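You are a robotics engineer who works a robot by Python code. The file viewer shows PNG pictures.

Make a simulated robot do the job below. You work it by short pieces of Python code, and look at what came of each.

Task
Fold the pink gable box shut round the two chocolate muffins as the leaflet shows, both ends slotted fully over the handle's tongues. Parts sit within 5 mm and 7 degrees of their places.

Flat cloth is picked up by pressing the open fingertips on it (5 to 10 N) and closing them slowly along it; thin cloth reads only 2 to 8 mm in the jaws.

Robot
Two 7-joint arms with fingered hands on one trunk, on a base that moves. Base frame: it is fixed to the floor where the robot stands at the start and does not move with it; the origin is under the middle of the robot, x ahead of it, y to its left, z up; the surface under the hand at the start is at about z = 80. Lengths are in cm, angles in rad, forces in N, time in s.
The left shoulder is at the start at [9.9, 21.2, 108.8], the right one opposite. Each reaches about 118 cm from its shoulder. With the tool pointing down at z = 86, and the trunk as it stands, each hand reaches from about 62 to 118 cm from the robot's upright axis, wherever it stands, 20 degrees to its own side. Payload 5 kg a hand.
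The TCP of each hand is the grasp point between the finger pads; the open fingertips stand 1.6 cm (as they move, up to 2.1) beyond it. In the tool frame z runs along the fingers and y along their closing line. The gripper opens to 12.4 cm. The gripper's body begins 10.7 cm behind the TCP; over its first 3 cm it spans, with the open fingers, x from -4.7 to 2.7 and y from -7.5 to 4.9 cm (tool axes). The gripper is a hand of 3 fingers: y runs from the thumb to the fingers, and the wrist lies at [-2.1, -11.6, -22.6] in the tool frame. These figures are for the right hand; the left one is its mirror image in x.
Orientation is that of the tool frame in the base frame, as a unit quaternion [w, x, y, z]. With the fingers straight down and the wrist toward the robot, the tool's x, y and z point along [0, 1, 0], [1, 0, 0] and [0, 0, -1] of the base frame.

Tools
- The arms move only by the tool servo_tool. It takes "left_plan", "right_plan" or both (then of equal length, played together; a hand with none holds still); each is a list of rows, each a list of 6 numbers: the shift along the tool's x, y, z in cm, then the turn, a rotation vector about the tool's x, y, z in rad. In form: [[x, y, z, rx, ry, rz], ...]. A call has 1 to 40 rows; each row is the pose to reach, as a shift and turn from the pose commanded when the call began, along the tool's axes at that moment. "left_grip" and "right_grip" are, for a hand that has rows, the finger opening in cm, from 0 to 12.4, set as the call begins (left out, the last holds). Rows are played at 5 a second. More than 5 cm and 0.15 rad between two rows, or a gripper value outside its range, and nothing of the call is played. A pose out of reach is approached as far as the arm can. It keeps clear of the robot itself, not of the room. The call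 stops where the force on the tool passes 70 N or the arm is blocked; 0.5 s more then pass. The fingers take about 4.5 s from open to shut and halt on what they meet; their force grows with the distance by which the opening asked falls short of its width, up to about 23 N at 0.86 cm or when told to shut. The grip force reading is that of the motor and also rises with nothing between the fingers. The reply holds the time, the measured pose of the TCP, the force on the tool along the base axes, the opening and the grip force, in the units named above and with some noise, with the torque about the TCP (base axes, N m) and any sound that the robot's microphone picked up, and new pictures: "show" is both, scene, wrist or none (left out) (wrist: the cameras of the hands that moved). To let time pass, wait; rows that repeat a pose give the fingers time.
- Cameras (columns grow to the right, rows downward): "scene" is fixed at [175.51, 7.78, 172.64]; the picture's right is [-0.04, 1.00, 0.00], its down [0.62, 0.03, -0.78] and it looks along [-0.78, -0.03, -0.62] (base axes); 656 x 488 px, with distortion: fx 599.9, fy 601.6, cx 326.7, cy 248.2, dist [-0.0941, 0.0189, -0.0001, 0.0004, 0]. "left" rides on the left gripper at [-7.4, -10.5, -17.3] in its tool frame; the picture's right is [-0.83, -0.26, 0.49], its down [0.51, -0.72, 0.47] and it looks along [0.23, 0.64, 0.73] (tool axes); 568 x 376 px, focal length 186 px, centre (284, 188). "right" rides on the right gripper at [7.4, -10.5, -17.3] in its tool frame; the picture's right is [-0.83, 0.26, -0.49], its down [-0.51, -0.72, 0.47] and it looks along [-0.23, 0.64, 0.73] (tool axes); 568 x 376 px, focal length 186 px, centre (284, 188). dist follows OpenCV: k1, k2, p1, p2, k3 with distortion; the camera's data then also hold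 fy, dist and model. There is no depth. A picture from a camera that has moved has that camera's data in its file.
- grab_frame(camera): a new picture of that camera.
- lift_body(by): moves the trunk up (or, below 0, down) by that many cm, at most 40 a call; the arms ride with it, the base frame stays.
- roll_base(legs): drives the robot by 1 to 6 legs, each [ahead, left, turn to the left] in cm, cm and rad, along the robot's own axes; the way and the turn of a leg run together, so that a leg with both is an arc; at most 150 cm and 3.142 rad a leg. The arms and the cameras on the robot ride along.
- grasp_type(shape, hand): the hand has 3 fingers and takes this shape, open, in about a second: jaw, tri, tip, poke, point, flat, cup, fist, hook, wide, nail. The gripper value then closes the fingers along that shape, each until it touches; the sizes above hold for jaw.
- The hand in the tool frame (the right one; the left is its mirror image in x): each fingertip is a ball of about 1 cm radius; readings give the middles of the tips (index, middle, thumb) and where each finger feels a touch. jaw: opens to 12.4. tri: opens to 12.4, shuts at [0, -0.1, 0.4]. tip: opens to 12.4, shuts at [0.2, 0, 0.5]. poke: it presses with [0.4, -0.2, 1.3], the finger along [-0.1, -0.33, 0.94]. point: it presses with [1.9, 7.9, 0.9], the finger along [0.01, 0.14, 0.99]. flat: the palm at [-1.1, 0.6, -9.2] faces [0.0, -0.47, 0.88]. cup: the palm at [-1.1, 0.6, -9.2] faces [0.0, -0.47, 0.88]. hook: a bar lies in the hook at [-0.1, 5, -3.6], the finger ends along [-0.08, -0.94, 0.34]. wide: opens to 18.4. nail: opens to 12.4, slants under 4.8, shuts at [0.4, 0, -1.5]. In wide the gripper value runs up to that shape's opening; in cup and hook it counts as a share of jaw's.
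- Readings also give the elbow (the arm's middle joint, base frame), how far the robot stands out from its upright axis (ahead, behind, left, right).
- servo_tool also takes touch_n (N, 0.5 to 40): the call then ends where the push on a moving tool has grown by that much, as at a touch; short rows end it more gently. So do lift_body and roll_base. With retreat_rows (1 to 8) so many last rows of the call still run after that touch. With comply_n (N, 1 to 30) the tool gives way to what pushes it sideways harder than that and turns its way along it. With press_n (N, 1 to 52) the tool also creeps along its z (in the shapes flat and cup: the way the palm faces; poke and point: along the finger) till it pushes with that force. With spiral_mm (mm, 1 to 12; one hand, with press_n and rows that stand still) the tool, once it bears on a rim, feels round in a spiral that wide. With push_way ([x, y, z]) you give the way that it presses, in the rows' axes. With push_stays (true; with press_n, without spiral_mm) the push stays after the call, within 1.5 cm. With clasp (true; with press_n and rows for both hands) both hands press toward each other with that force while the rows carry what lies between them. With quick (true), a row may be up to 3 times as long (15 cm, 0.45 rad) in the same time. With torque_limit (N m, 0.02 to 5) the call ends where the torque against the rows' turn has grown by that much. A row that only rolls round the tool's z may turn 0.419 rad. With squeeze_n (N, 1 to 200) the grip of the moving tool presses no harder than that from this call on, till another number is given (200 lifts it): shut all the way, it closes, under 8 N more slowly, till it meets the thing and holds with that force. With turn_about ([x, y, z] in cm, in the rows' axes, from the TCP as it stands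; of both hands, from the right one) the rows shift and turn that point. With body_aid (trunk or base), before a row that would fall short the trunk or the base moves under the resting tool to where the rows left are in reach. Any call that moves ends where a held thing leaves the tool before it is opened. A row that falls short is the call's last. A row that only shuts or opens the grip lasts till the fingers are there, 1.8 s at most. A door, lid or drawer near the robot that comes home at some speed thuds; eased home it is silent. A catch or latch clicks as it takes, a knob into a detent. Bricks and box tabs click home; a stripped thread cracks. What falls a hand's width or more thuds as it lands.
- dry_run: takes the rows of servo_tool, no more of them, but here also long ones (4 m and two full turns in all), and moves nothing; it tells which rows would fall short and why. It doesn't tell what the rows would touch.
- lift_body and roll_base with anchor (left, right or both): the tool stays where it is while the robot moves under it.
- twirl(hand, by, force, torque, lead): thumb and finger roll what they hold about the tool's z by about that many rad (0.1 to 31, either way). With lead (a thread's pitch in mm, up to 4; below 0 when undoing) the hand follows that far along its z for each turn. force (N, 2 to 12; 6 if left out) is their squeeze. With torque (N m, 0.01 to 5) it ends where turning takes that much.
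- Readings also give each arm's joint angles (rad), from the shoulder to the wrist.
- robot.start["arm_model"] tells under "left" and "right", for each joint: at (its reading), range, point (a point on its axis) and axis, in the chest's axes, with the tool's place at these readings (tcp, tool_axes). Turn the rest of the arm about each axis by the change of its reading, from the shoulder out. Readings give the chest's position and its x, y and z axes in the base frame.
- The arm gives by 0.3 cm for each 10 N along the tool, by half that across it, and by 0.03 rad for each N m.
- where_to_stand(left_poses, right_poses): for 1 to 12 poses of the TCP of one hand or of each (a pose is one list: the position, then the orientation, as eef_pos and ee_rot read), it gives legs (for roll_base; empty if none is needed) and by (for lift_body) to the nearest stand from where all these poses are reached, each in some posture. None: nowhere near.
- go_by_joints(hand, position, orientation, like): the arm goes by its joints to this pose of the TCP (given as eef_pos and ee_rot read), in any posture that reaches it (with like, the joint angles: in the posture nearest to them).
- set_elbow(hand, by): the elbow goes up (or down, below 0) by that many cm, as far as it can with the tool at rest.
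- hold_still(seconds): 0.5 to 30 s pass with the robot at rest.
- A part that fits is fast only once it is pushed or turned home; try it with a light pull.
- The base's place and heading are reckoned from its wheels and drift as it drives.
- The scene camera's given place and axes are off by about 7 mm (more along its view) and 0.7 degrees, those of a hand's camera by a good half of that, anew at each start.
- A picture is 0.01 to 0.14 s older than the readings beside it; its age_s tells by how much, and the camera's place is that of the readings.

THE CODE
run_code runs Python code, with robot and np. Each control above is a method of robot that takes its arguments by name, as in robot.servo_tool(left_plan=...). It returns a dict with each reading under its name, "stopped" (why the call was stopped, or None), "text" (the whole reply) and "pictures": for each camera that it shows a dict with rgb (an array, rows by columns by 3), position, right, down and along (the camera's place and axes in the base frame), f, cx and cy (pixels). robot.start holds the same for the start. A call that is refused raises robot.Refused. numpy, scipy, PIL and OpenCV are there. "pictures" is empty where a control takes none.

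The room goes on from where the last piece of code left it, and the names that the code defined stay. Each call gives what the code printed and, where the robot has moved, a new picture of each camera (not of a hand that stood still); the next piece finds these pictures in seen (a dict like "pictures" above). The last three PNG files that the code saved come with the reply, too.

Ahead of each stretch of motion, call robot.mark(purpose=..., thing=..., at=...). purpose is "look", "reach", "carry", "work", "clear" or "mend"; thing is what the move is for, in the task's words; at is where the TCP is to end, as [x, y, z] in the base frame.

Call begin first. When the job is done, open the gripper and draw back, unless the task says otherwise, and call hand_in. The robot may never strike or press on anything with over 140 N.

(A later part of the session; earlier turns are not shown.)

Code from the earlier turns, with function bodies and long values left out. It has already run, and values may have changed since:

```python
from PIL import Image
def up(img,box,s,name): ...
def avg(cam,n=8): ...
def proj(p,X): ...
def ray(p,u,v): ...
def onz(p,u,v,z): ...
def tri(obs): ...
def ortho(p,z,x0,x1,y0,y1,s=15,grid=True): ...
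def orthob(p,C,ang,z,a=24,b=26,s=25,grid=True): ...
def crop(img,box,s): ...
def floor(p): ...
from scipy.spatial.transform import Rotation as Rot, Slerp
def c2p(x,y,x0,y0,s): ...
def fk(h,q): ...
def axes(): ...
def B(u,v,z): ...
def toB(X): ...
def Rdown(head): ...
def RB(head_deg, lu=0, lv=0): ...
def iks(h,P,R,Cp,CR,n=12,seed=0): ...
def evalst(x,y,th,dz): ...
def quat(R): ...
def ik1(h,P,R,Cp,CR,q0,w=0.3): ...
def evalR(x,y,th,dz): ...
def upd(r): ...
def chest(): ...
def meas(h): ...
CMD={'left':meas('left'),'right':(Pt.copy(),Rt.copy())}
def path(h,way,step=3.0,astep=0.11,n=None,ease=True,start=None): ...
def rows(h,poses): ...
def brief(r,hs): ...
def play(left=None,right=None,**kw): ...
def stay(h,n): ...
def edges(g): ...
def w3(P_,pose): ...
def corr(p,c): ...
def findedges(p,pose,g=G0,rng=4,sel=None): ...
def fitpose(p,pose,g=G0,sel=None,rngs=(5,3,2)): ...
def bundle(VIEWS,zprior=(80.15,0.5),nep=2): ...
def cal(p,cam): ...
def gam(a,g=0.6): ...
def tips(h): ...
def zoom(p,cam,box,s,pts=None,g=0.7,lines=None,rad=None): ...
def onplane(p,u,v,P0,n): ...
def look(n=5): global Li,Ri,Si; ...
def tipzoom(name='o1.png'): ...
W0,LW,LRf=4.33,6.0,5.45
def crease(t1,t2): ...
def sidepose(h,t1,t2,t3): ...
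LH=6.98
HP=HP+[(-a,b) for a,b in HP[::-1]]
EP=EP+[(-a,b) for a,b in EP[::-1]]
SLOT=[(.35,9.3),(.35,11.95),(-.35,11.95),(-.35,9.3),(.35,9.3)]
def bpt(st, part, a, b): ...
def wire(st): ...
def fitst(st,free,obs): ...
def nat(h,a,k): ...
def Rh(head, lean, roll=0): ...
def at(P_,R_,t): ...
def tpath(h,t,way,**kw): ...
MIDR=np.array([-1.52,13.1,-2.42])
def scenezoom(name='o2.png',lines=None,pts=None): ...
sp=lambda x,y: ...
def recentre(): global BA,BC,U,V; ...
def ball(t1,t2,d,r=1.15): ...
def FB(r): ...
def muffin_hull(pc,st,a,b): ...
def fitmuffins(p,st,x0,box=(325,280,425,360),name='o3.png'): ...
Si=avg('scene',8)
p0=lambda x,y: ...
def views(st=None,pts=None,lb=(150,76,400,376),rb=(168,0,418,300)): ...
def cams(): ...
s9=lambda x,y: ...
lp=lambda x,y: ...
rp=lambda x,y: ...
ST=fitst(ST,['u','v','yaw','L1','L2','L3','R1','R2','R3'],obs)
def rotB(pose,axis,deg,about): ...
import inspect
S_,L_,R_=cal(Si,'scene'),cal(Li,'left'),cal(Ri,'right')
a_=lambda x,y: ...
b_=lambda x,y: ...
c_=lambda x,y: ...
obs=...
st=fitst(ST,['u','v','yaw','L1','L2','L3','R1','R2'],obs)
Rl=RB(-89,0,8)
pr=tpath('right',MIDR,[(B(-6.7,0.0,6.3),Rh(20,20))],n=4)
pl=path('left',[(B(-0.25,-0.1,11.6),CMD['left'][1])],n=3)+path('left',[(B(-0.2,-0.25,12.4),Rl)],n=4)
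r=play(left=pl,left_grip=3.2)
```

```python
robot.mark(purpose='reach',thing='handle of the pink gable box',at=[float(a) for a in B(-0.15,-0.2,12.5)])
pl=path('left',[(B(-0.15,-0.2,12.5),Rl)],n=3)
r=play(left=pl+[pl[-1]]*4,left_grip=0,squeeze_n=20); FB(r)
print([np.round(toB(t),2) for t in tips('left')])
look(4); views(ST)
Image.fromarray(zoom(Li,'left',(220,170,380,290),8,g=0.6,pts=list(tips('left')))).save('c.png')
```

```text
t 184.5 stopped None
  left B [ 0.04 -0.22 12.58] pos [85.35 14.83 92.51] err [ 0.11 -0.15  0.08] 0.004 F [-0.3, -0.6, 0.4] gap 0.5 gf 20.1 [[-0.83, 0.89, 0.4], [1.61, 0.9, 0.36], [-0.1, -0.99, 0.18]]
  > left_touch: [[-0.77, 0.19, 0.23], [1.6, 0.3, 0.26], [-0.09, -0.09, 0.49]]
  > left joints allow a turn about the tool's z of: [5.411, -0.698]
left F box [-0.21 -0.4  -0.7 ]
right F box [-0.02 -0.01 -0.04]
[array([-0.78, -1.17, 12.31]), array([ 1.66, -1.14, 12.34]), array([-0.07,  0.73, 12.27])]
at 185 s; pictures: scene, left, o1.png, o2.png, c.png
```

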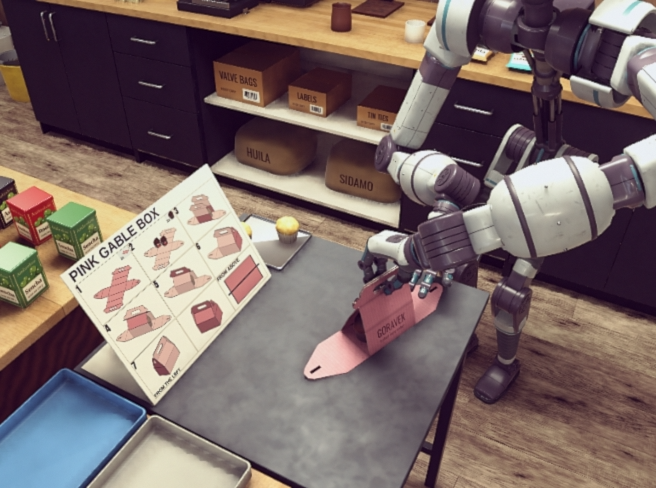

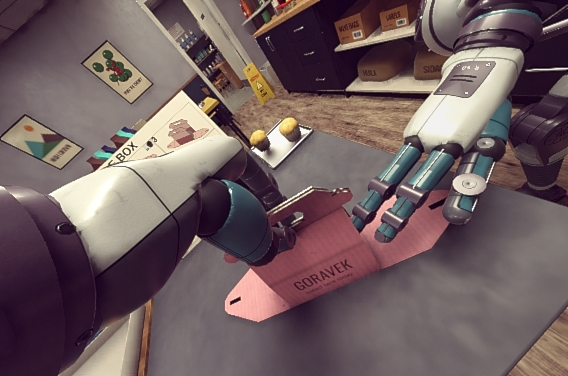

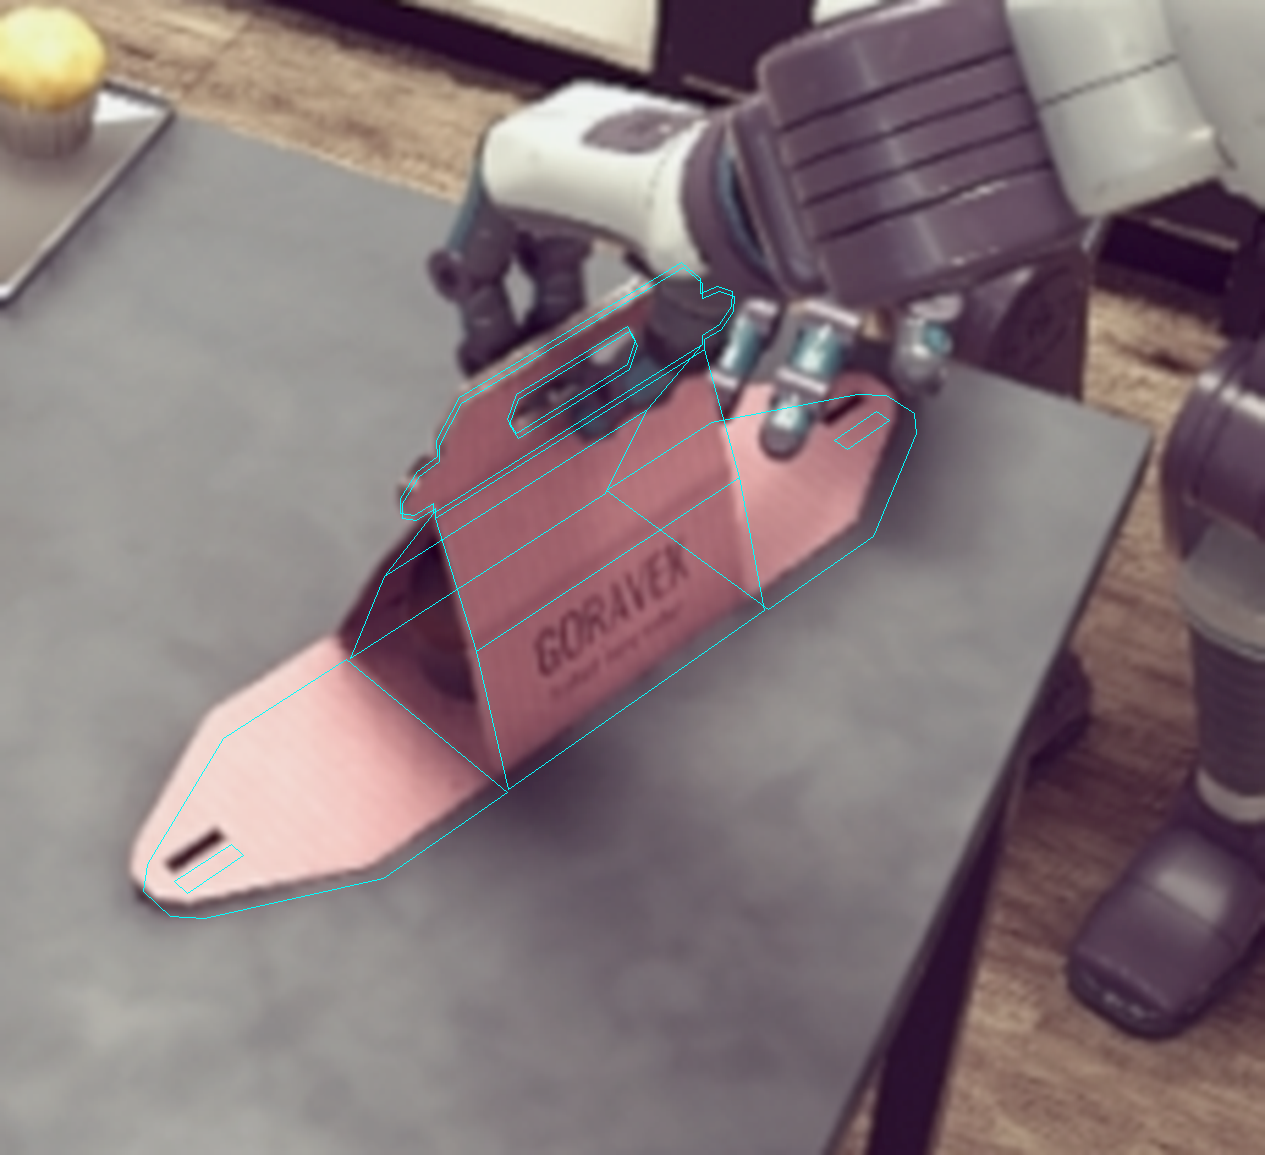

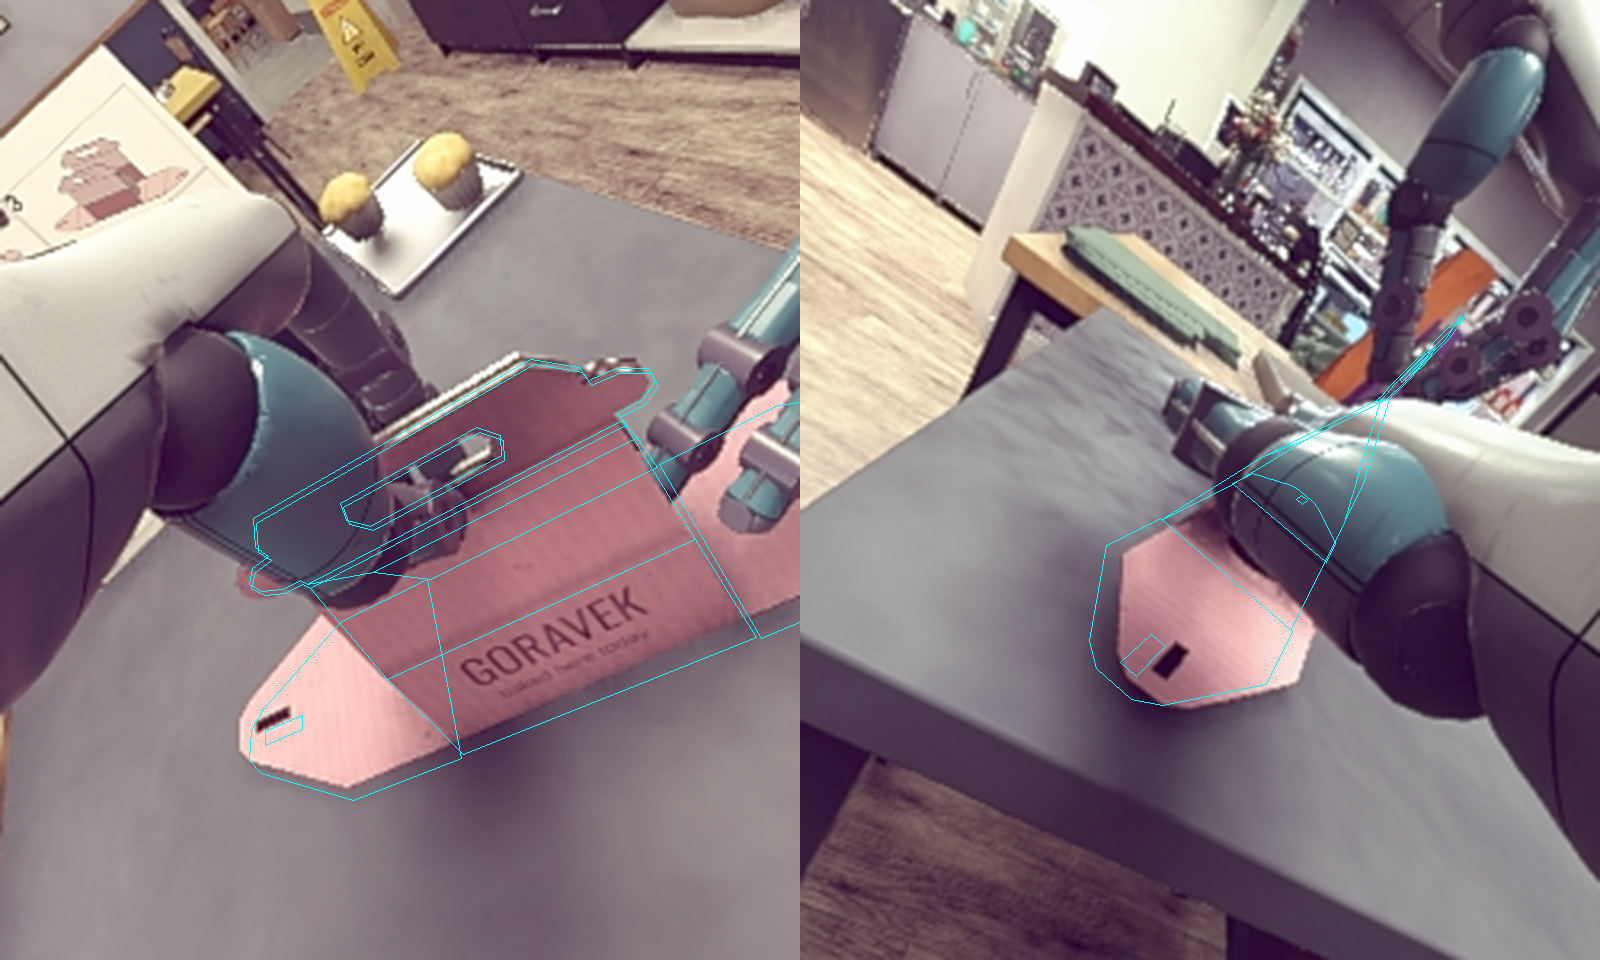

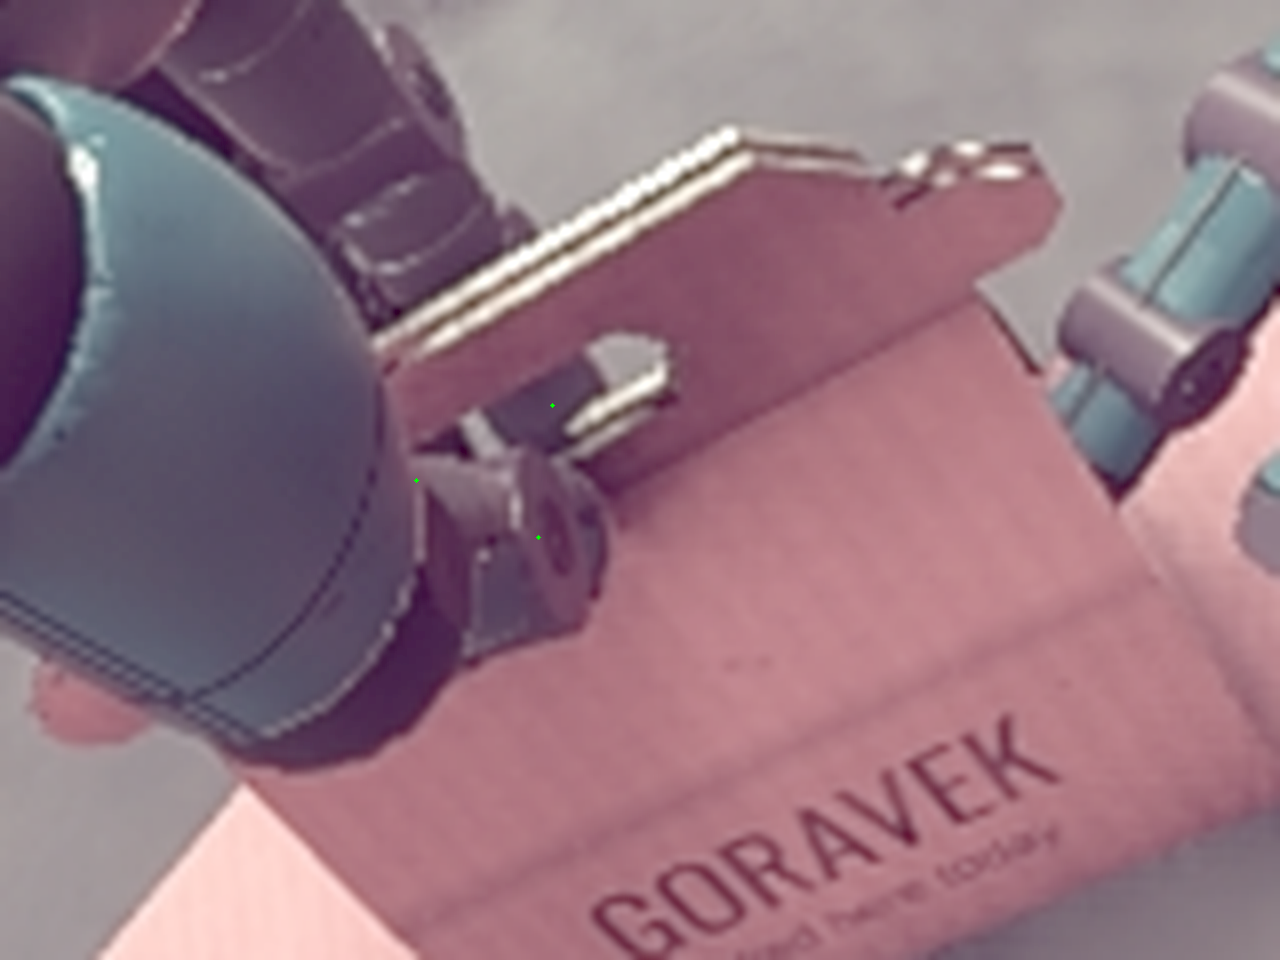

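```python
S_,L_,R_=cal(Si,'scene'),cal(Li,'left'),cal(Ri,'right')
c_=lambda x,y:c2p(x,y,220,170,8)
obs=[(S_,('EF',-4.43,6.2),sp(210,712)),(S_,('EF',4.43,6.2),sp(370,864)),(S_,('EF',0,10.62),sp(195,850)),(S_,('EN',4.43,6.2),sp(857,519)),
(S_,('R1',LH,0),sp(336,634)),(S_,('L1',LH,0),sp(492,776)),(S_,('L1',-LH,0),sp(750,594)),
(R_,('EN',0,10.62),rp(1171,661)),(R_,('EN',4.43,6.2),rp(1122,555)),(R_,('EN',-4.43,6.2),rp(1298,681)),(L_,('EF',0,10.62),lp(273,719)),(L_,('EF',4.43,6.2),lp(346,787)),
(L_,('L1',-LH,LW),c_(1157,575)),(L_,('L2',-LH,LRf),c_(982,305)),(L_,('L3',-5.65,4.5),c_(750,158)),(S_,('L3',5.65,4.5),sp(458,398)),(L_,('L3',-8.55,1.3),c_(1055,222)),(L_,('L3',8.55,1.3),c_(38,712)),(L_,('R3',-5.65,4.5),c_(735,133))]
st=fitst(ST,['u','v','z','yaw','roll','pitch','L1','L2','L3','R2'],obs)
for k in [('L2',0,LRf),('R2',0,LRf),('L3',0,1.3),('base',0,4.33),('base',0,-4.33)]: print(k,toB(bpt(st,*k)))
views(st)
```

```text
{'u': 0.24, 'v': -0.71, 'z': 0.54, 'yaw': 0.31, 'roll': -5.07, 'pitch': -0.27, 'L1': 110.42, 'L2': 117.11, 'L3': 98.64, 'R1': 106.42, 'R2': 111.32, 'R3': 85.37, 'EF': 0.0, 'EN': 0.0} res [-0.7  0.3 -0.6  0.5 -0.4  0.  -0.5  1.3 -0.3  0.1 -0.2  0.2 -0.7  1.
 -0.  -1.   0.5 -0.3 -0.7 -0.3 -0.2 -0.5 -0.1 -0.5 -0.6  0.4  0.1  0.1
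  0.1 -0.4  0.9 -0.1  0.4 -3.7  1.7  2.7  0.1 -0. ]
('L2', 0, 5.45) [ 0.18614182 -0.03227523 11.14724197]
('R2', 0, 5.45) [ 0.18631676 -0.40416715 11.5398063 ]
('L3', 0, 1.3) [ 0.18042705 -0.1132499  12.44470505]
('base', 0, 4.33) [0.2176659  3.60170056 0.30976807]
('base', 0, -4.33) [ 0.26131213 -5.02431636  1.07496552]
at 185 s; pictures: o1.png, o2.png
```

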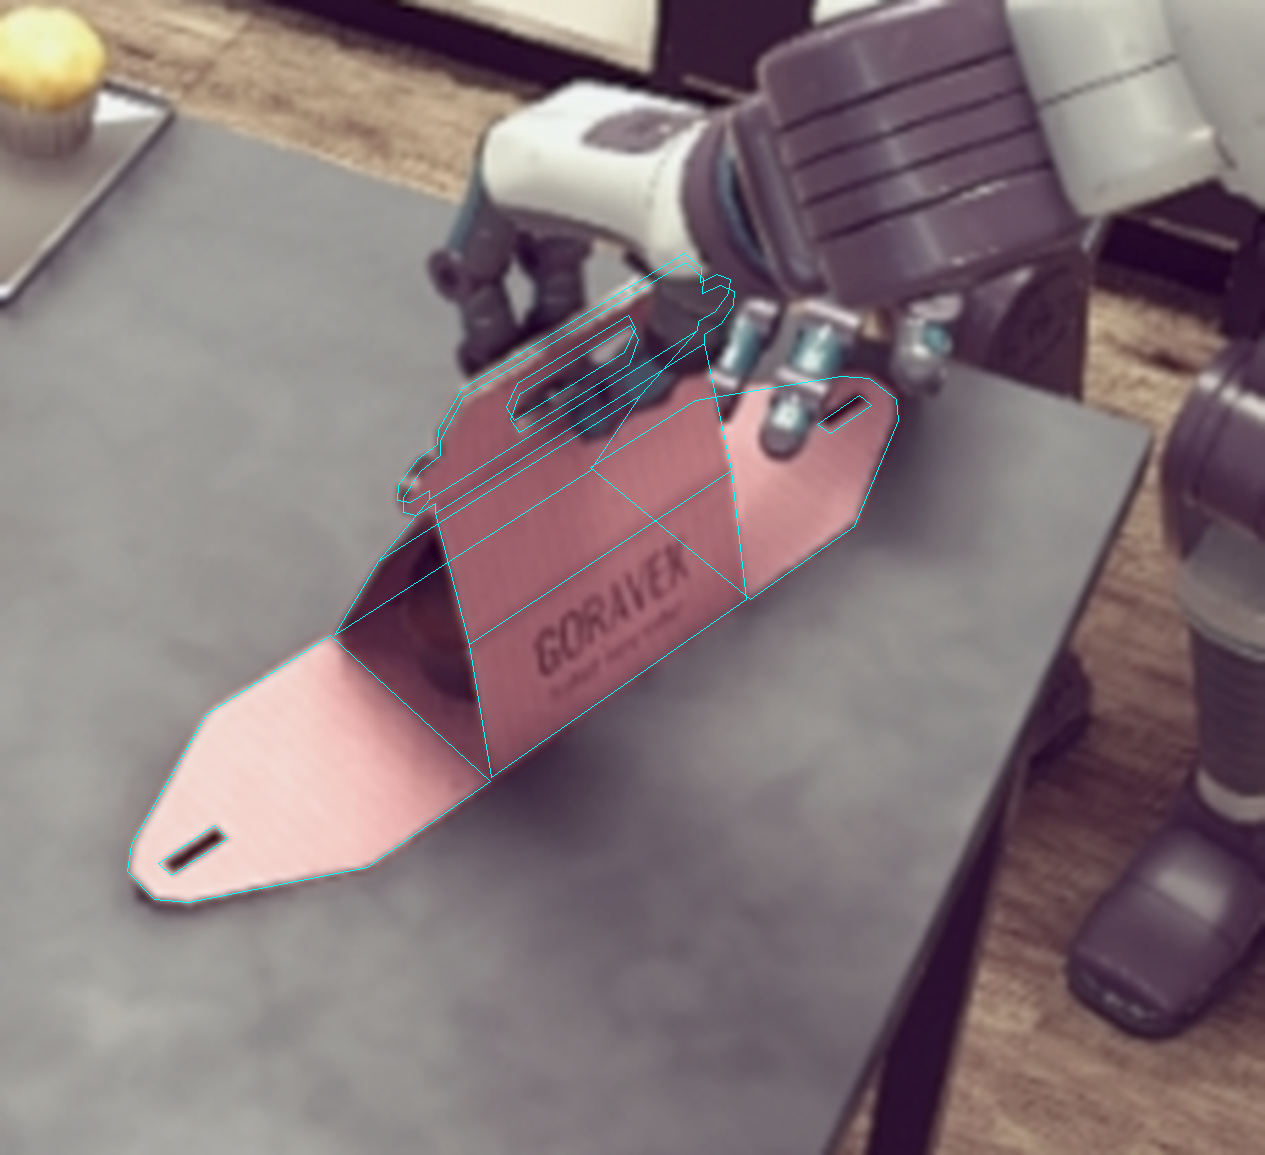

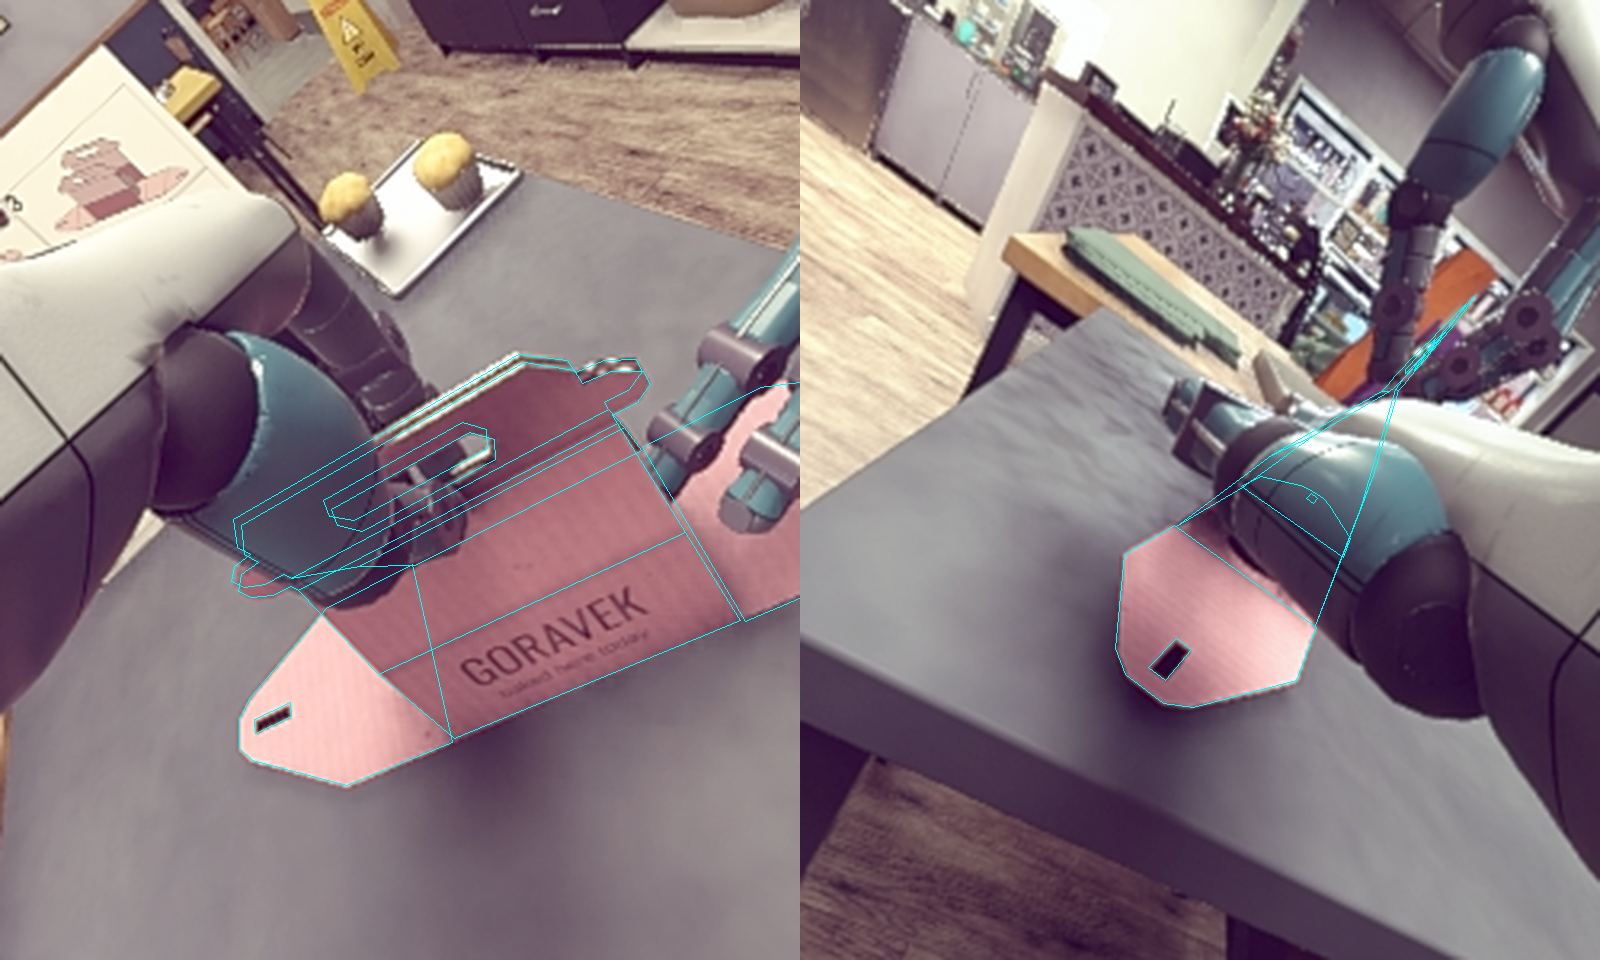

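```python
pl=path('left',[(B(-0.1,-0.95,12.05),Rl),(B(-0.1,-0.98,11.3),Rl)],n=8)
pr=tpath('right',MIDR,[(B(-6.6,-0.75,6.3),Rh(20,20))],n=4); pr=pr+[pr[-1]]*4
robot.mark(purpose='work',thing='roofs of the pink gable box',at=[float(a) for a in pl[-1][0]])
r=play(left=pl,right=pr); FB(r)
look(4); 
st2=dict(st,z=0,roll=0,pitch=0)
views(st2)
```

```text
t 186.6 stopped None
  left B [ 1.00e-02 -1.02e+00  1.21e+01] pos [84.75 14.3  92.03] err [ 0.05 -0.11  0.8 ] 0.004 F [-1.2, 2.0, 17.0] gap 0.51 gf 20.2 [[-0.83, 0.89, 0.4], [1.53, 0.92, 0.46], [0.07, -1.01, 0.18]]
  right B [-18.13  -3.19  -0.62] pos [70.73 26.02 79.31] err [-0.11  0.2  -0.17] 0.01 F [0.4, 0.5, -0.8] gap 11.92 gf 0.0 [[1.7, 11.88, -3.07], [-1.54, 13.04, -2.39], [5.04, 6.96, -5.85]]
  > left_touch: [[-0.79, 0.2, 0.15], [1.54, 0.21, 0.2], [0.01, -0.28, 0.42]]
  > left joints allow a turn about the tool's z of: [5.411, -0.698]
  > right joints allow a turn about the tool's z of: [1.92, -5.411]
left F box [-2.28  0.5  17.  ]
right F box [-0.09  0.63 -0.8 ]
at 187 s; pictures: scene, right, left, o1.png, o2.png
```

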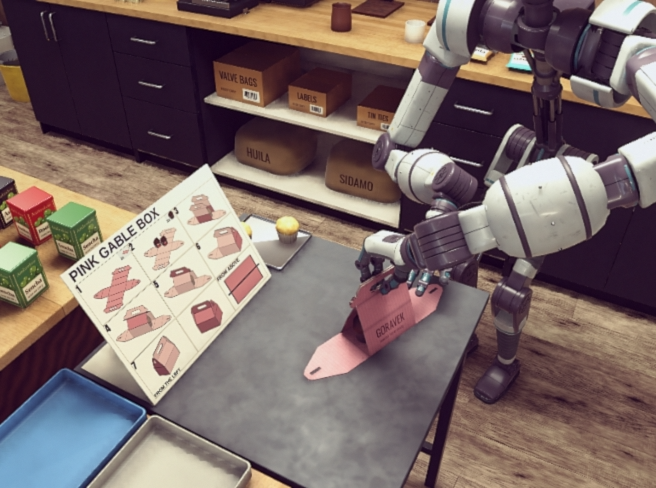

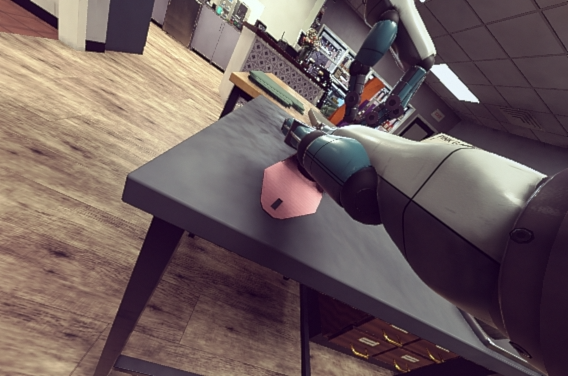

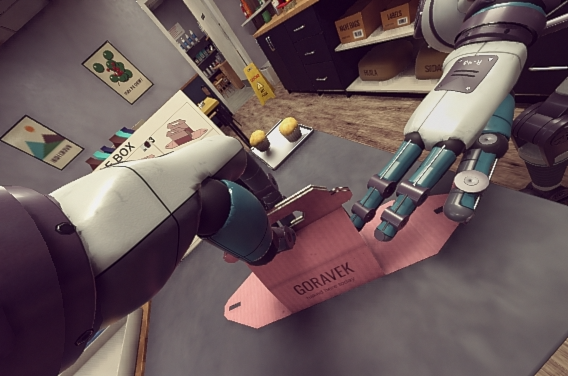

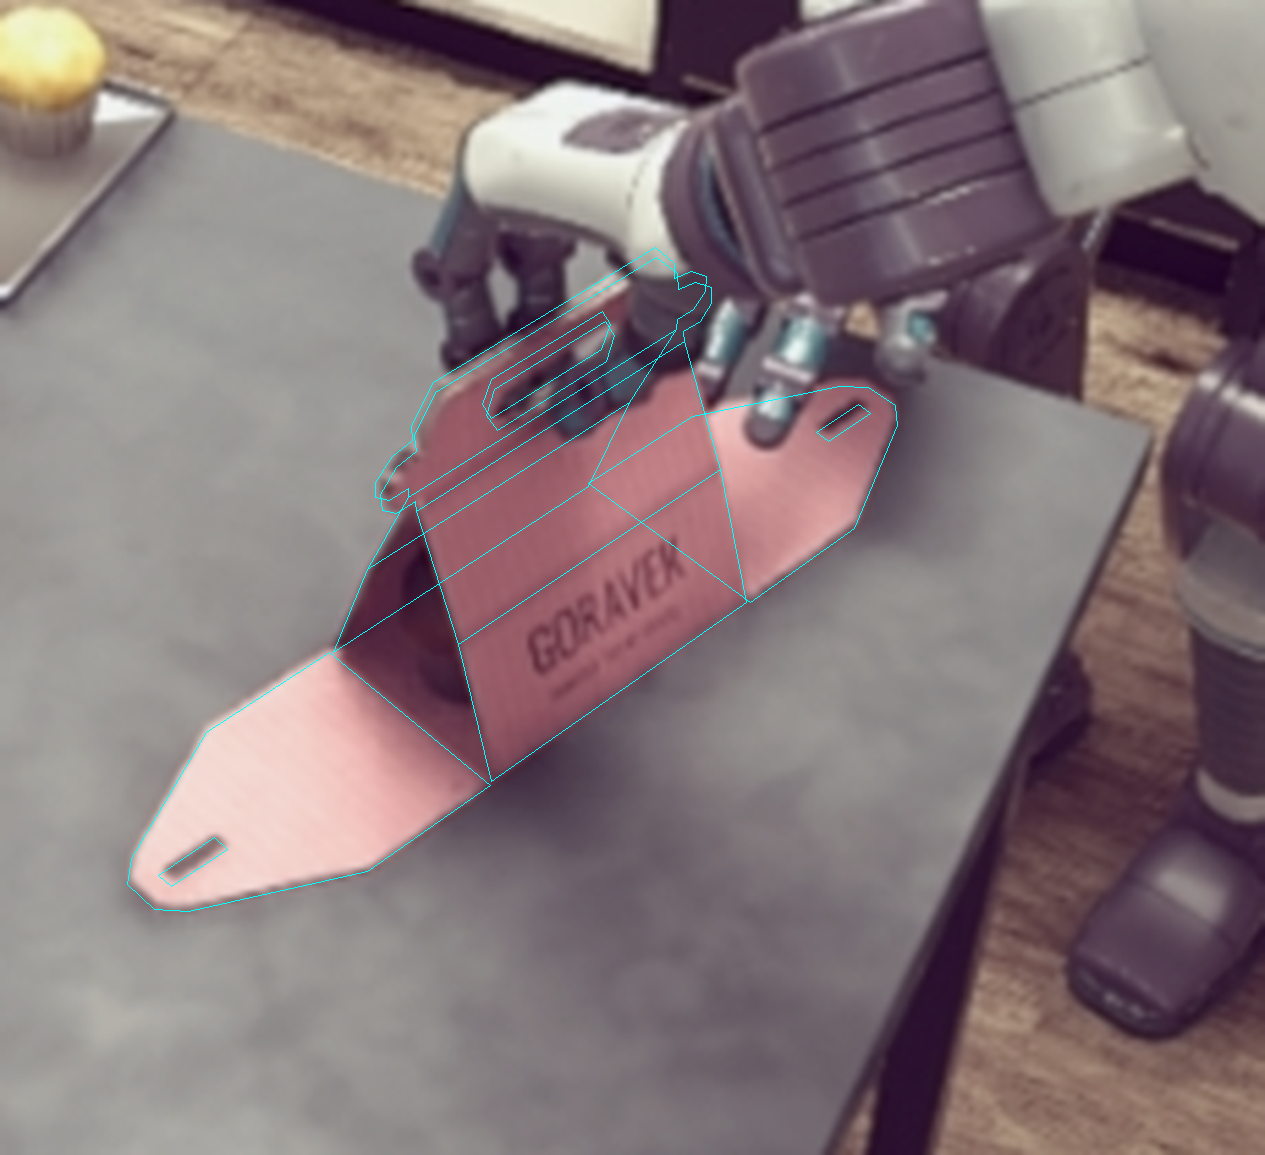

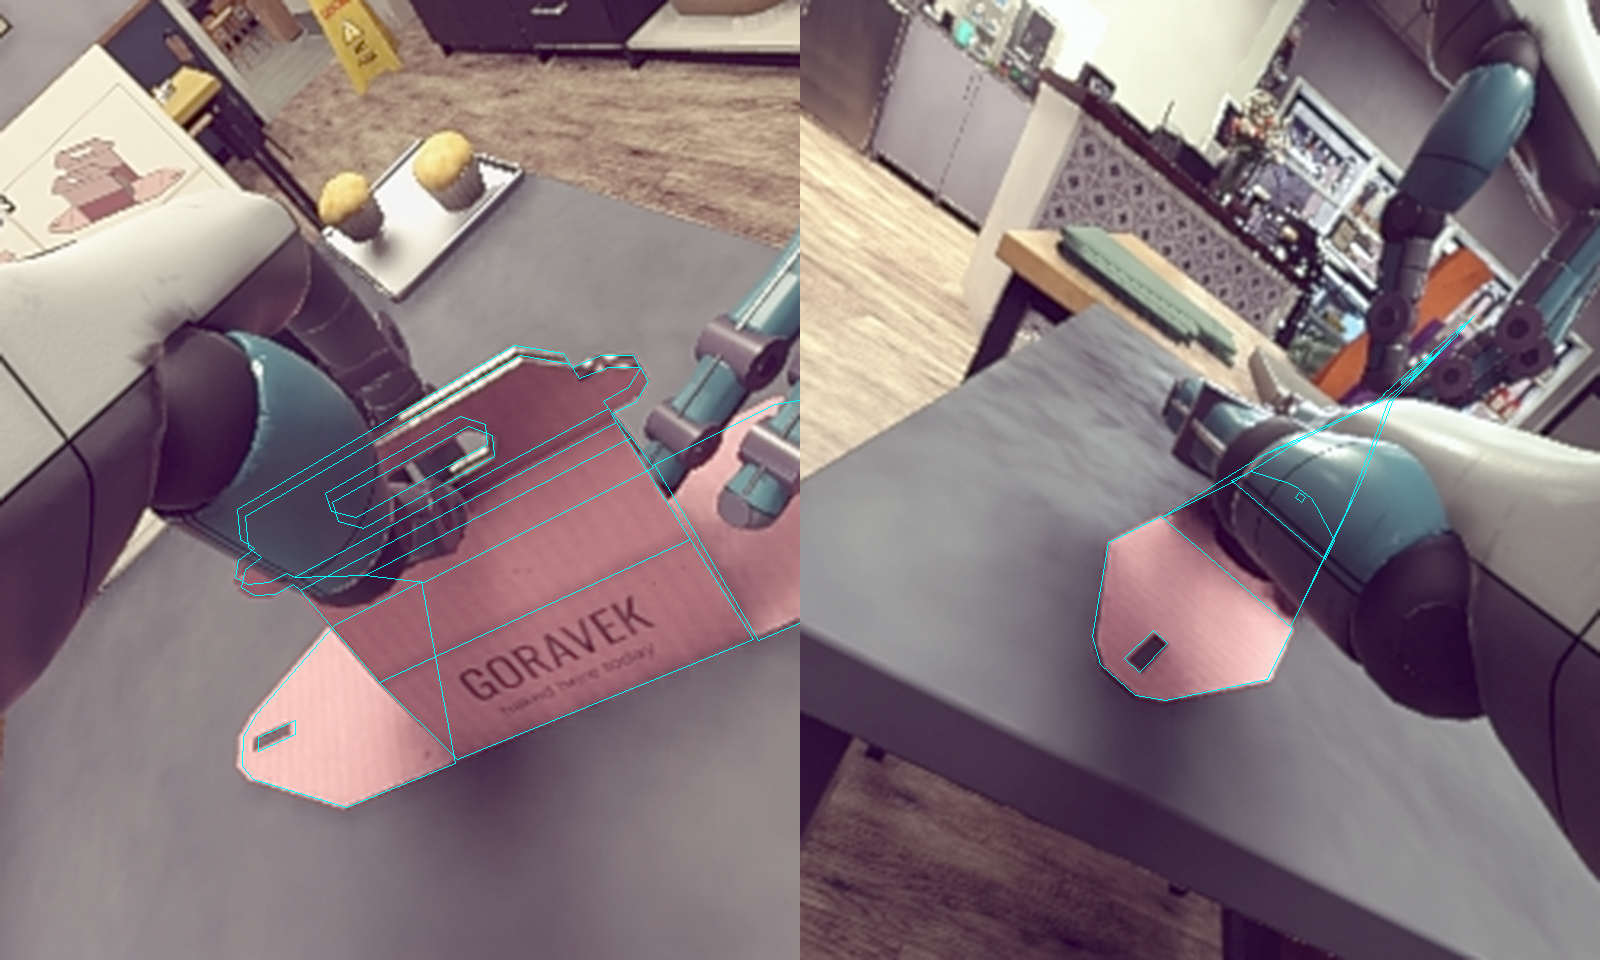

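```python
ST.update(st2); recentre()
print(toB(CMD['left'][0]))
p0=toB(CMD['left'][0])
pl=path('left',[(B(p0[0]-0.05,p0[1],10.6),Rl)],n=10,ease=False)
robot.mark(purpose='work',thing='roofs of the pink gable box',at=[float(a) for a in pl[-1][0]])
r=play(left=pl,touch_n=14); FB(r)
look(4); views(ST)
```

```text
box [85.13 14.35 79.93] -0.81
[-0.34095657 -0.26682739 11.3       ]
t 188.9 stopped None
  left B [-0.15 -0.33 11.73] pos [84.79 14.23 91.66] err [ 0.12 -0.22  1.13] 0.007 F [1.8, 3.5, 21.8] gap 0.57 gf 20.3 [[-0.89, 0.94, 0.37], [1.59, 1.05, 0.38], [-0.1, -0.88, 0.18]]
  > left_touch: [[-0.88, 0.21, 0.18], [1.61, 0.29, 0.18], [-0.14, -0.17, 0.32]]
  > left joints allow a turn about the tool's z of: [5.411, -0.698]
left F box [-1.29  3.72 21.8 ]
right F box [0.33 0.79 0.5 ]
at 189 s; pictures: scene, o1.png, o2.png
```

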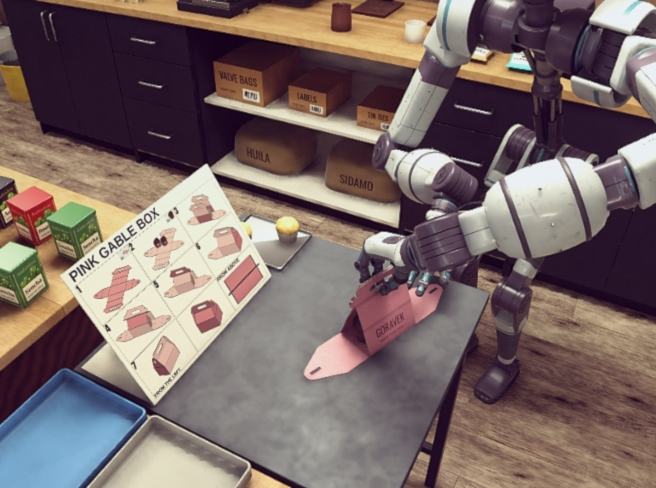

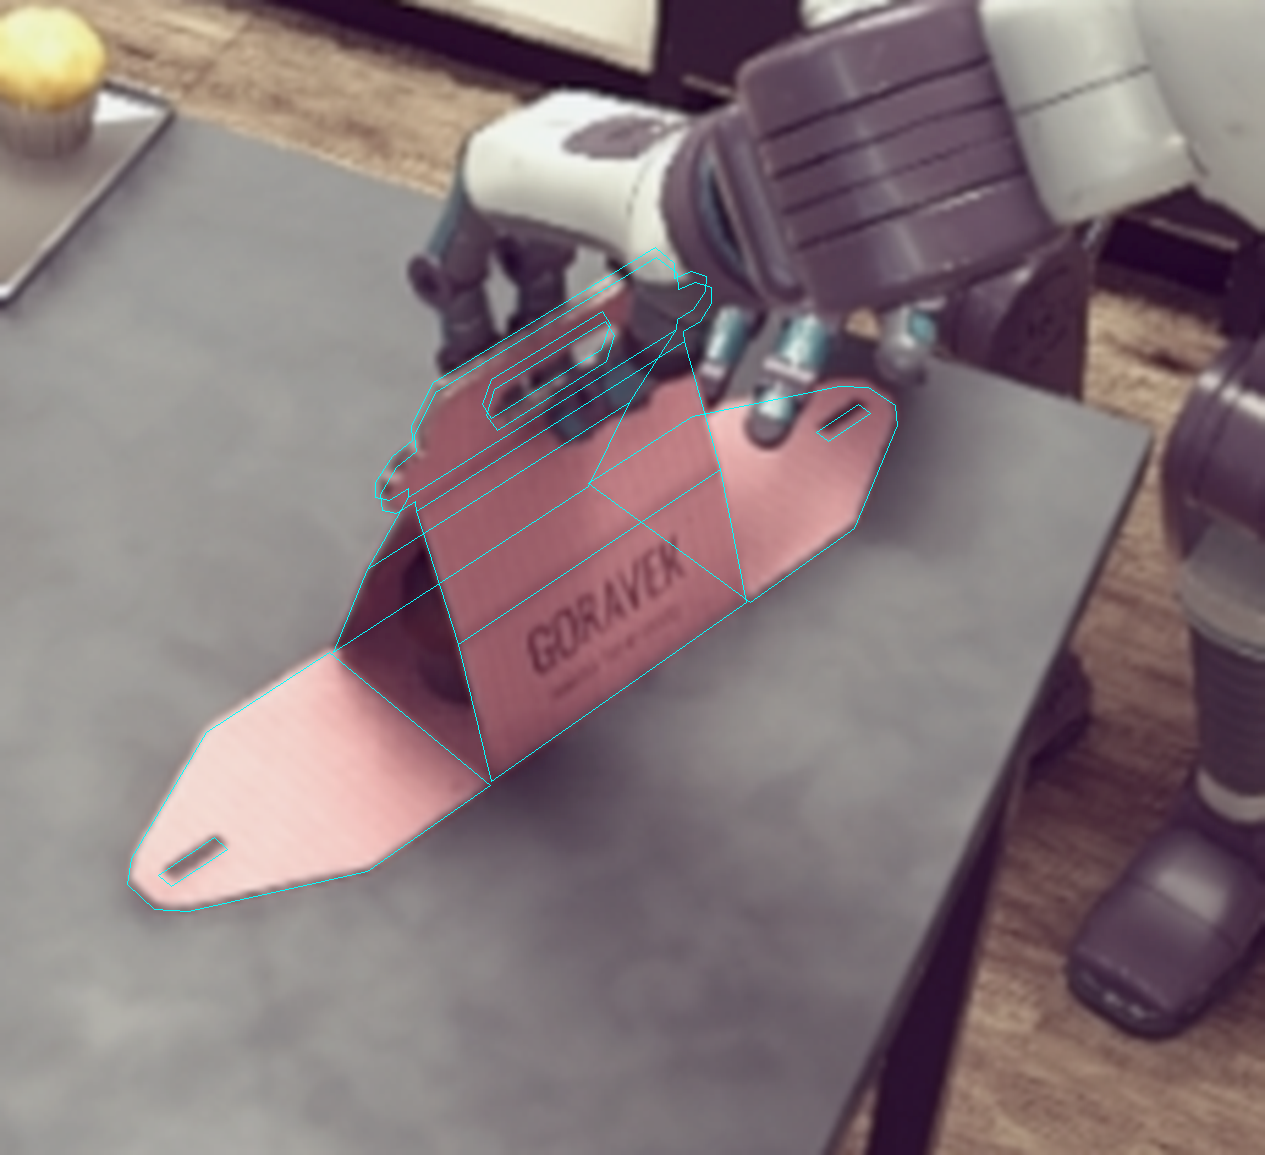

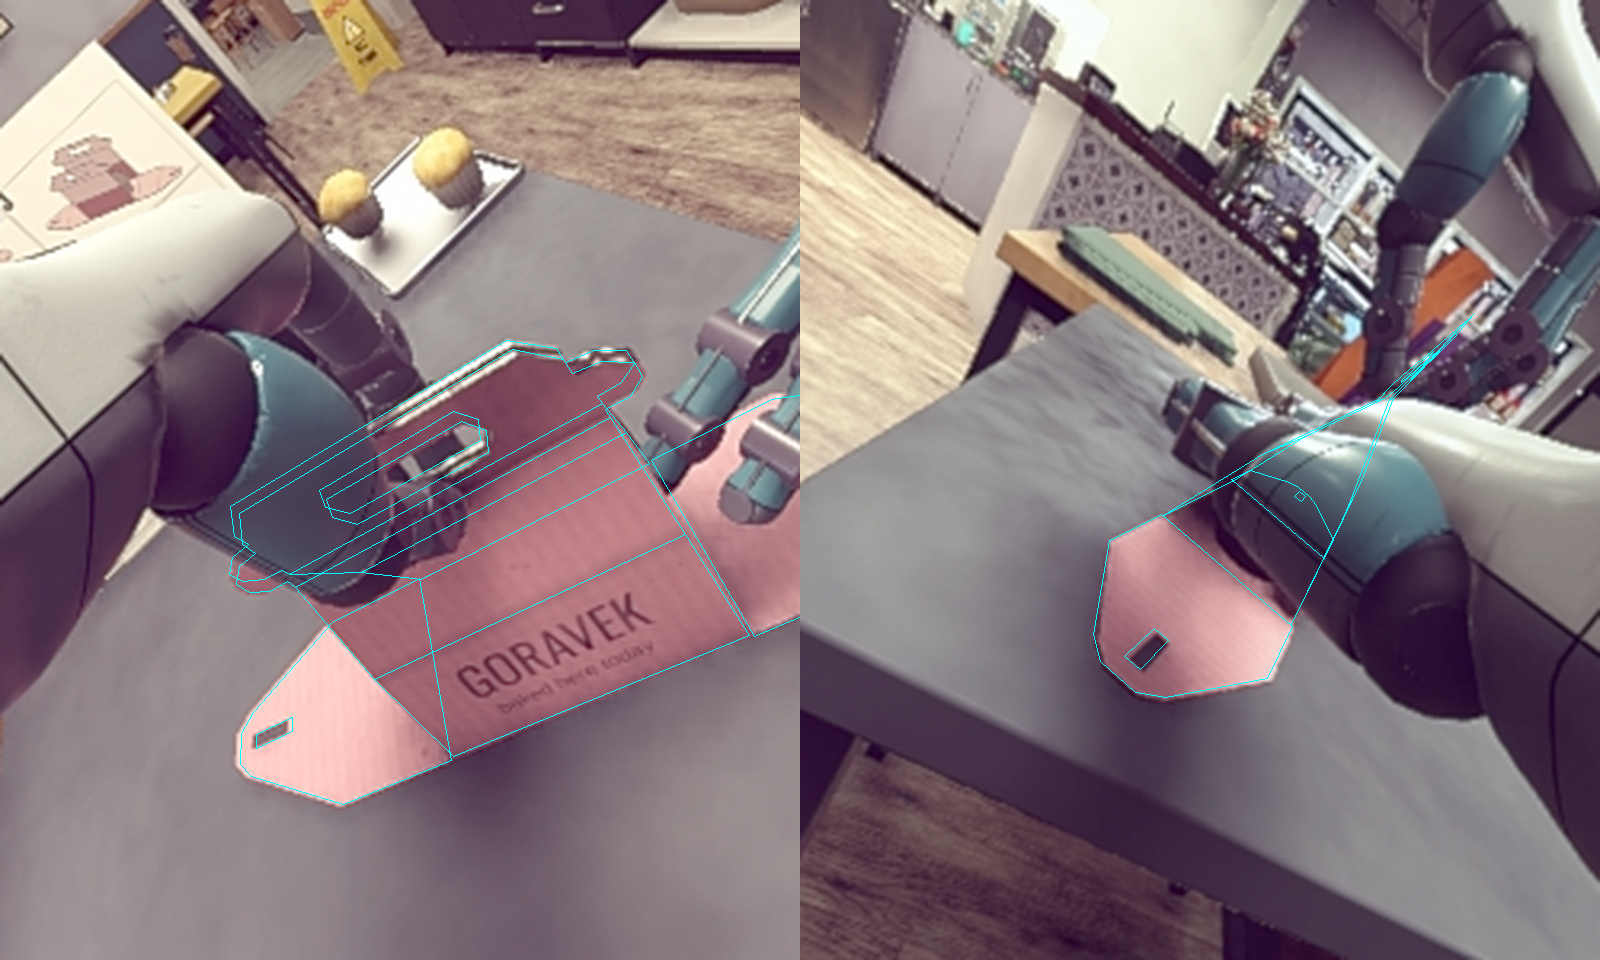

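```python
Rr2=Rh(20,20)
pr=tpath('right',MIDR,[(B(-6.25,-1.1,6.1),Rr2),(B(-6.05,-3.2,5.7),Rr2)],n=10)
p0=toB(CMD['left'][0])
pl=stay('left',4)+path('left',[(B(p0[0],p0[1]-0.25,10.7),Rl)],n=6)
robot.mark(purpose='work',thing='right roof crease of the pink gable box',at=[float(a) for a in pr[-1][0]])
r=play(left=pl,right=pr); FB(r)
print([np.round(toB(t),2) for t in tips('right')], toB(meas('left')[0]))
look(4); views(ST)
```

```text
t 191.4 stopped None
  left B [-0.21 -0.87 11.59] pos [84.36 13.9  91.52] err [-0.13 -0.38  0.89] 0.007 F [-2.7, -2.7, 14.9] gap 0.56 gf 20.4 [[-0.97, 1.0, 0.43], [1.59, 1.05, 0.38], [-0.1, -0.88, 0.18]]
  right B [-17.78  -5.66  -1.03] pos [68.77 23.32 78.9 ] err [-0.26  0.33  0.02] 0.017 F [-0.9, 3.7, -2.6] gap 11.92 gf 0.0 [[1.7, 11.88, -3.07], [-1.45, 12.71, -1.98], [5.04, 6.96, -5.85]]
  > left_touch: [[-0.87, 0.28, 0.27], [1.56, 0.36, 0.28], [-0.06, -0.05, 0.33]]
  > right_touch: [-, [-2.37, 12.4, -3.23], -]
  > left joints allow a turn about the tool's z of: [5.411, -0.698]
  > right joints allow a turn about the tool's z of: [2.094, -5.411]
left F box [ 0.09 -3.82 14.9 ]
right F box [-3.3  1.9 -2.6]
[array([-8.96, -0.43,  5.91]), array([-6.75, -2.96,  5.19]), array([-15.36,   0.7 ,   6.83])] [-0.20666115 -0.8681235  11.59      ]
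at 191 s; pictures: scene, right, left, o1.png, o2.png
```

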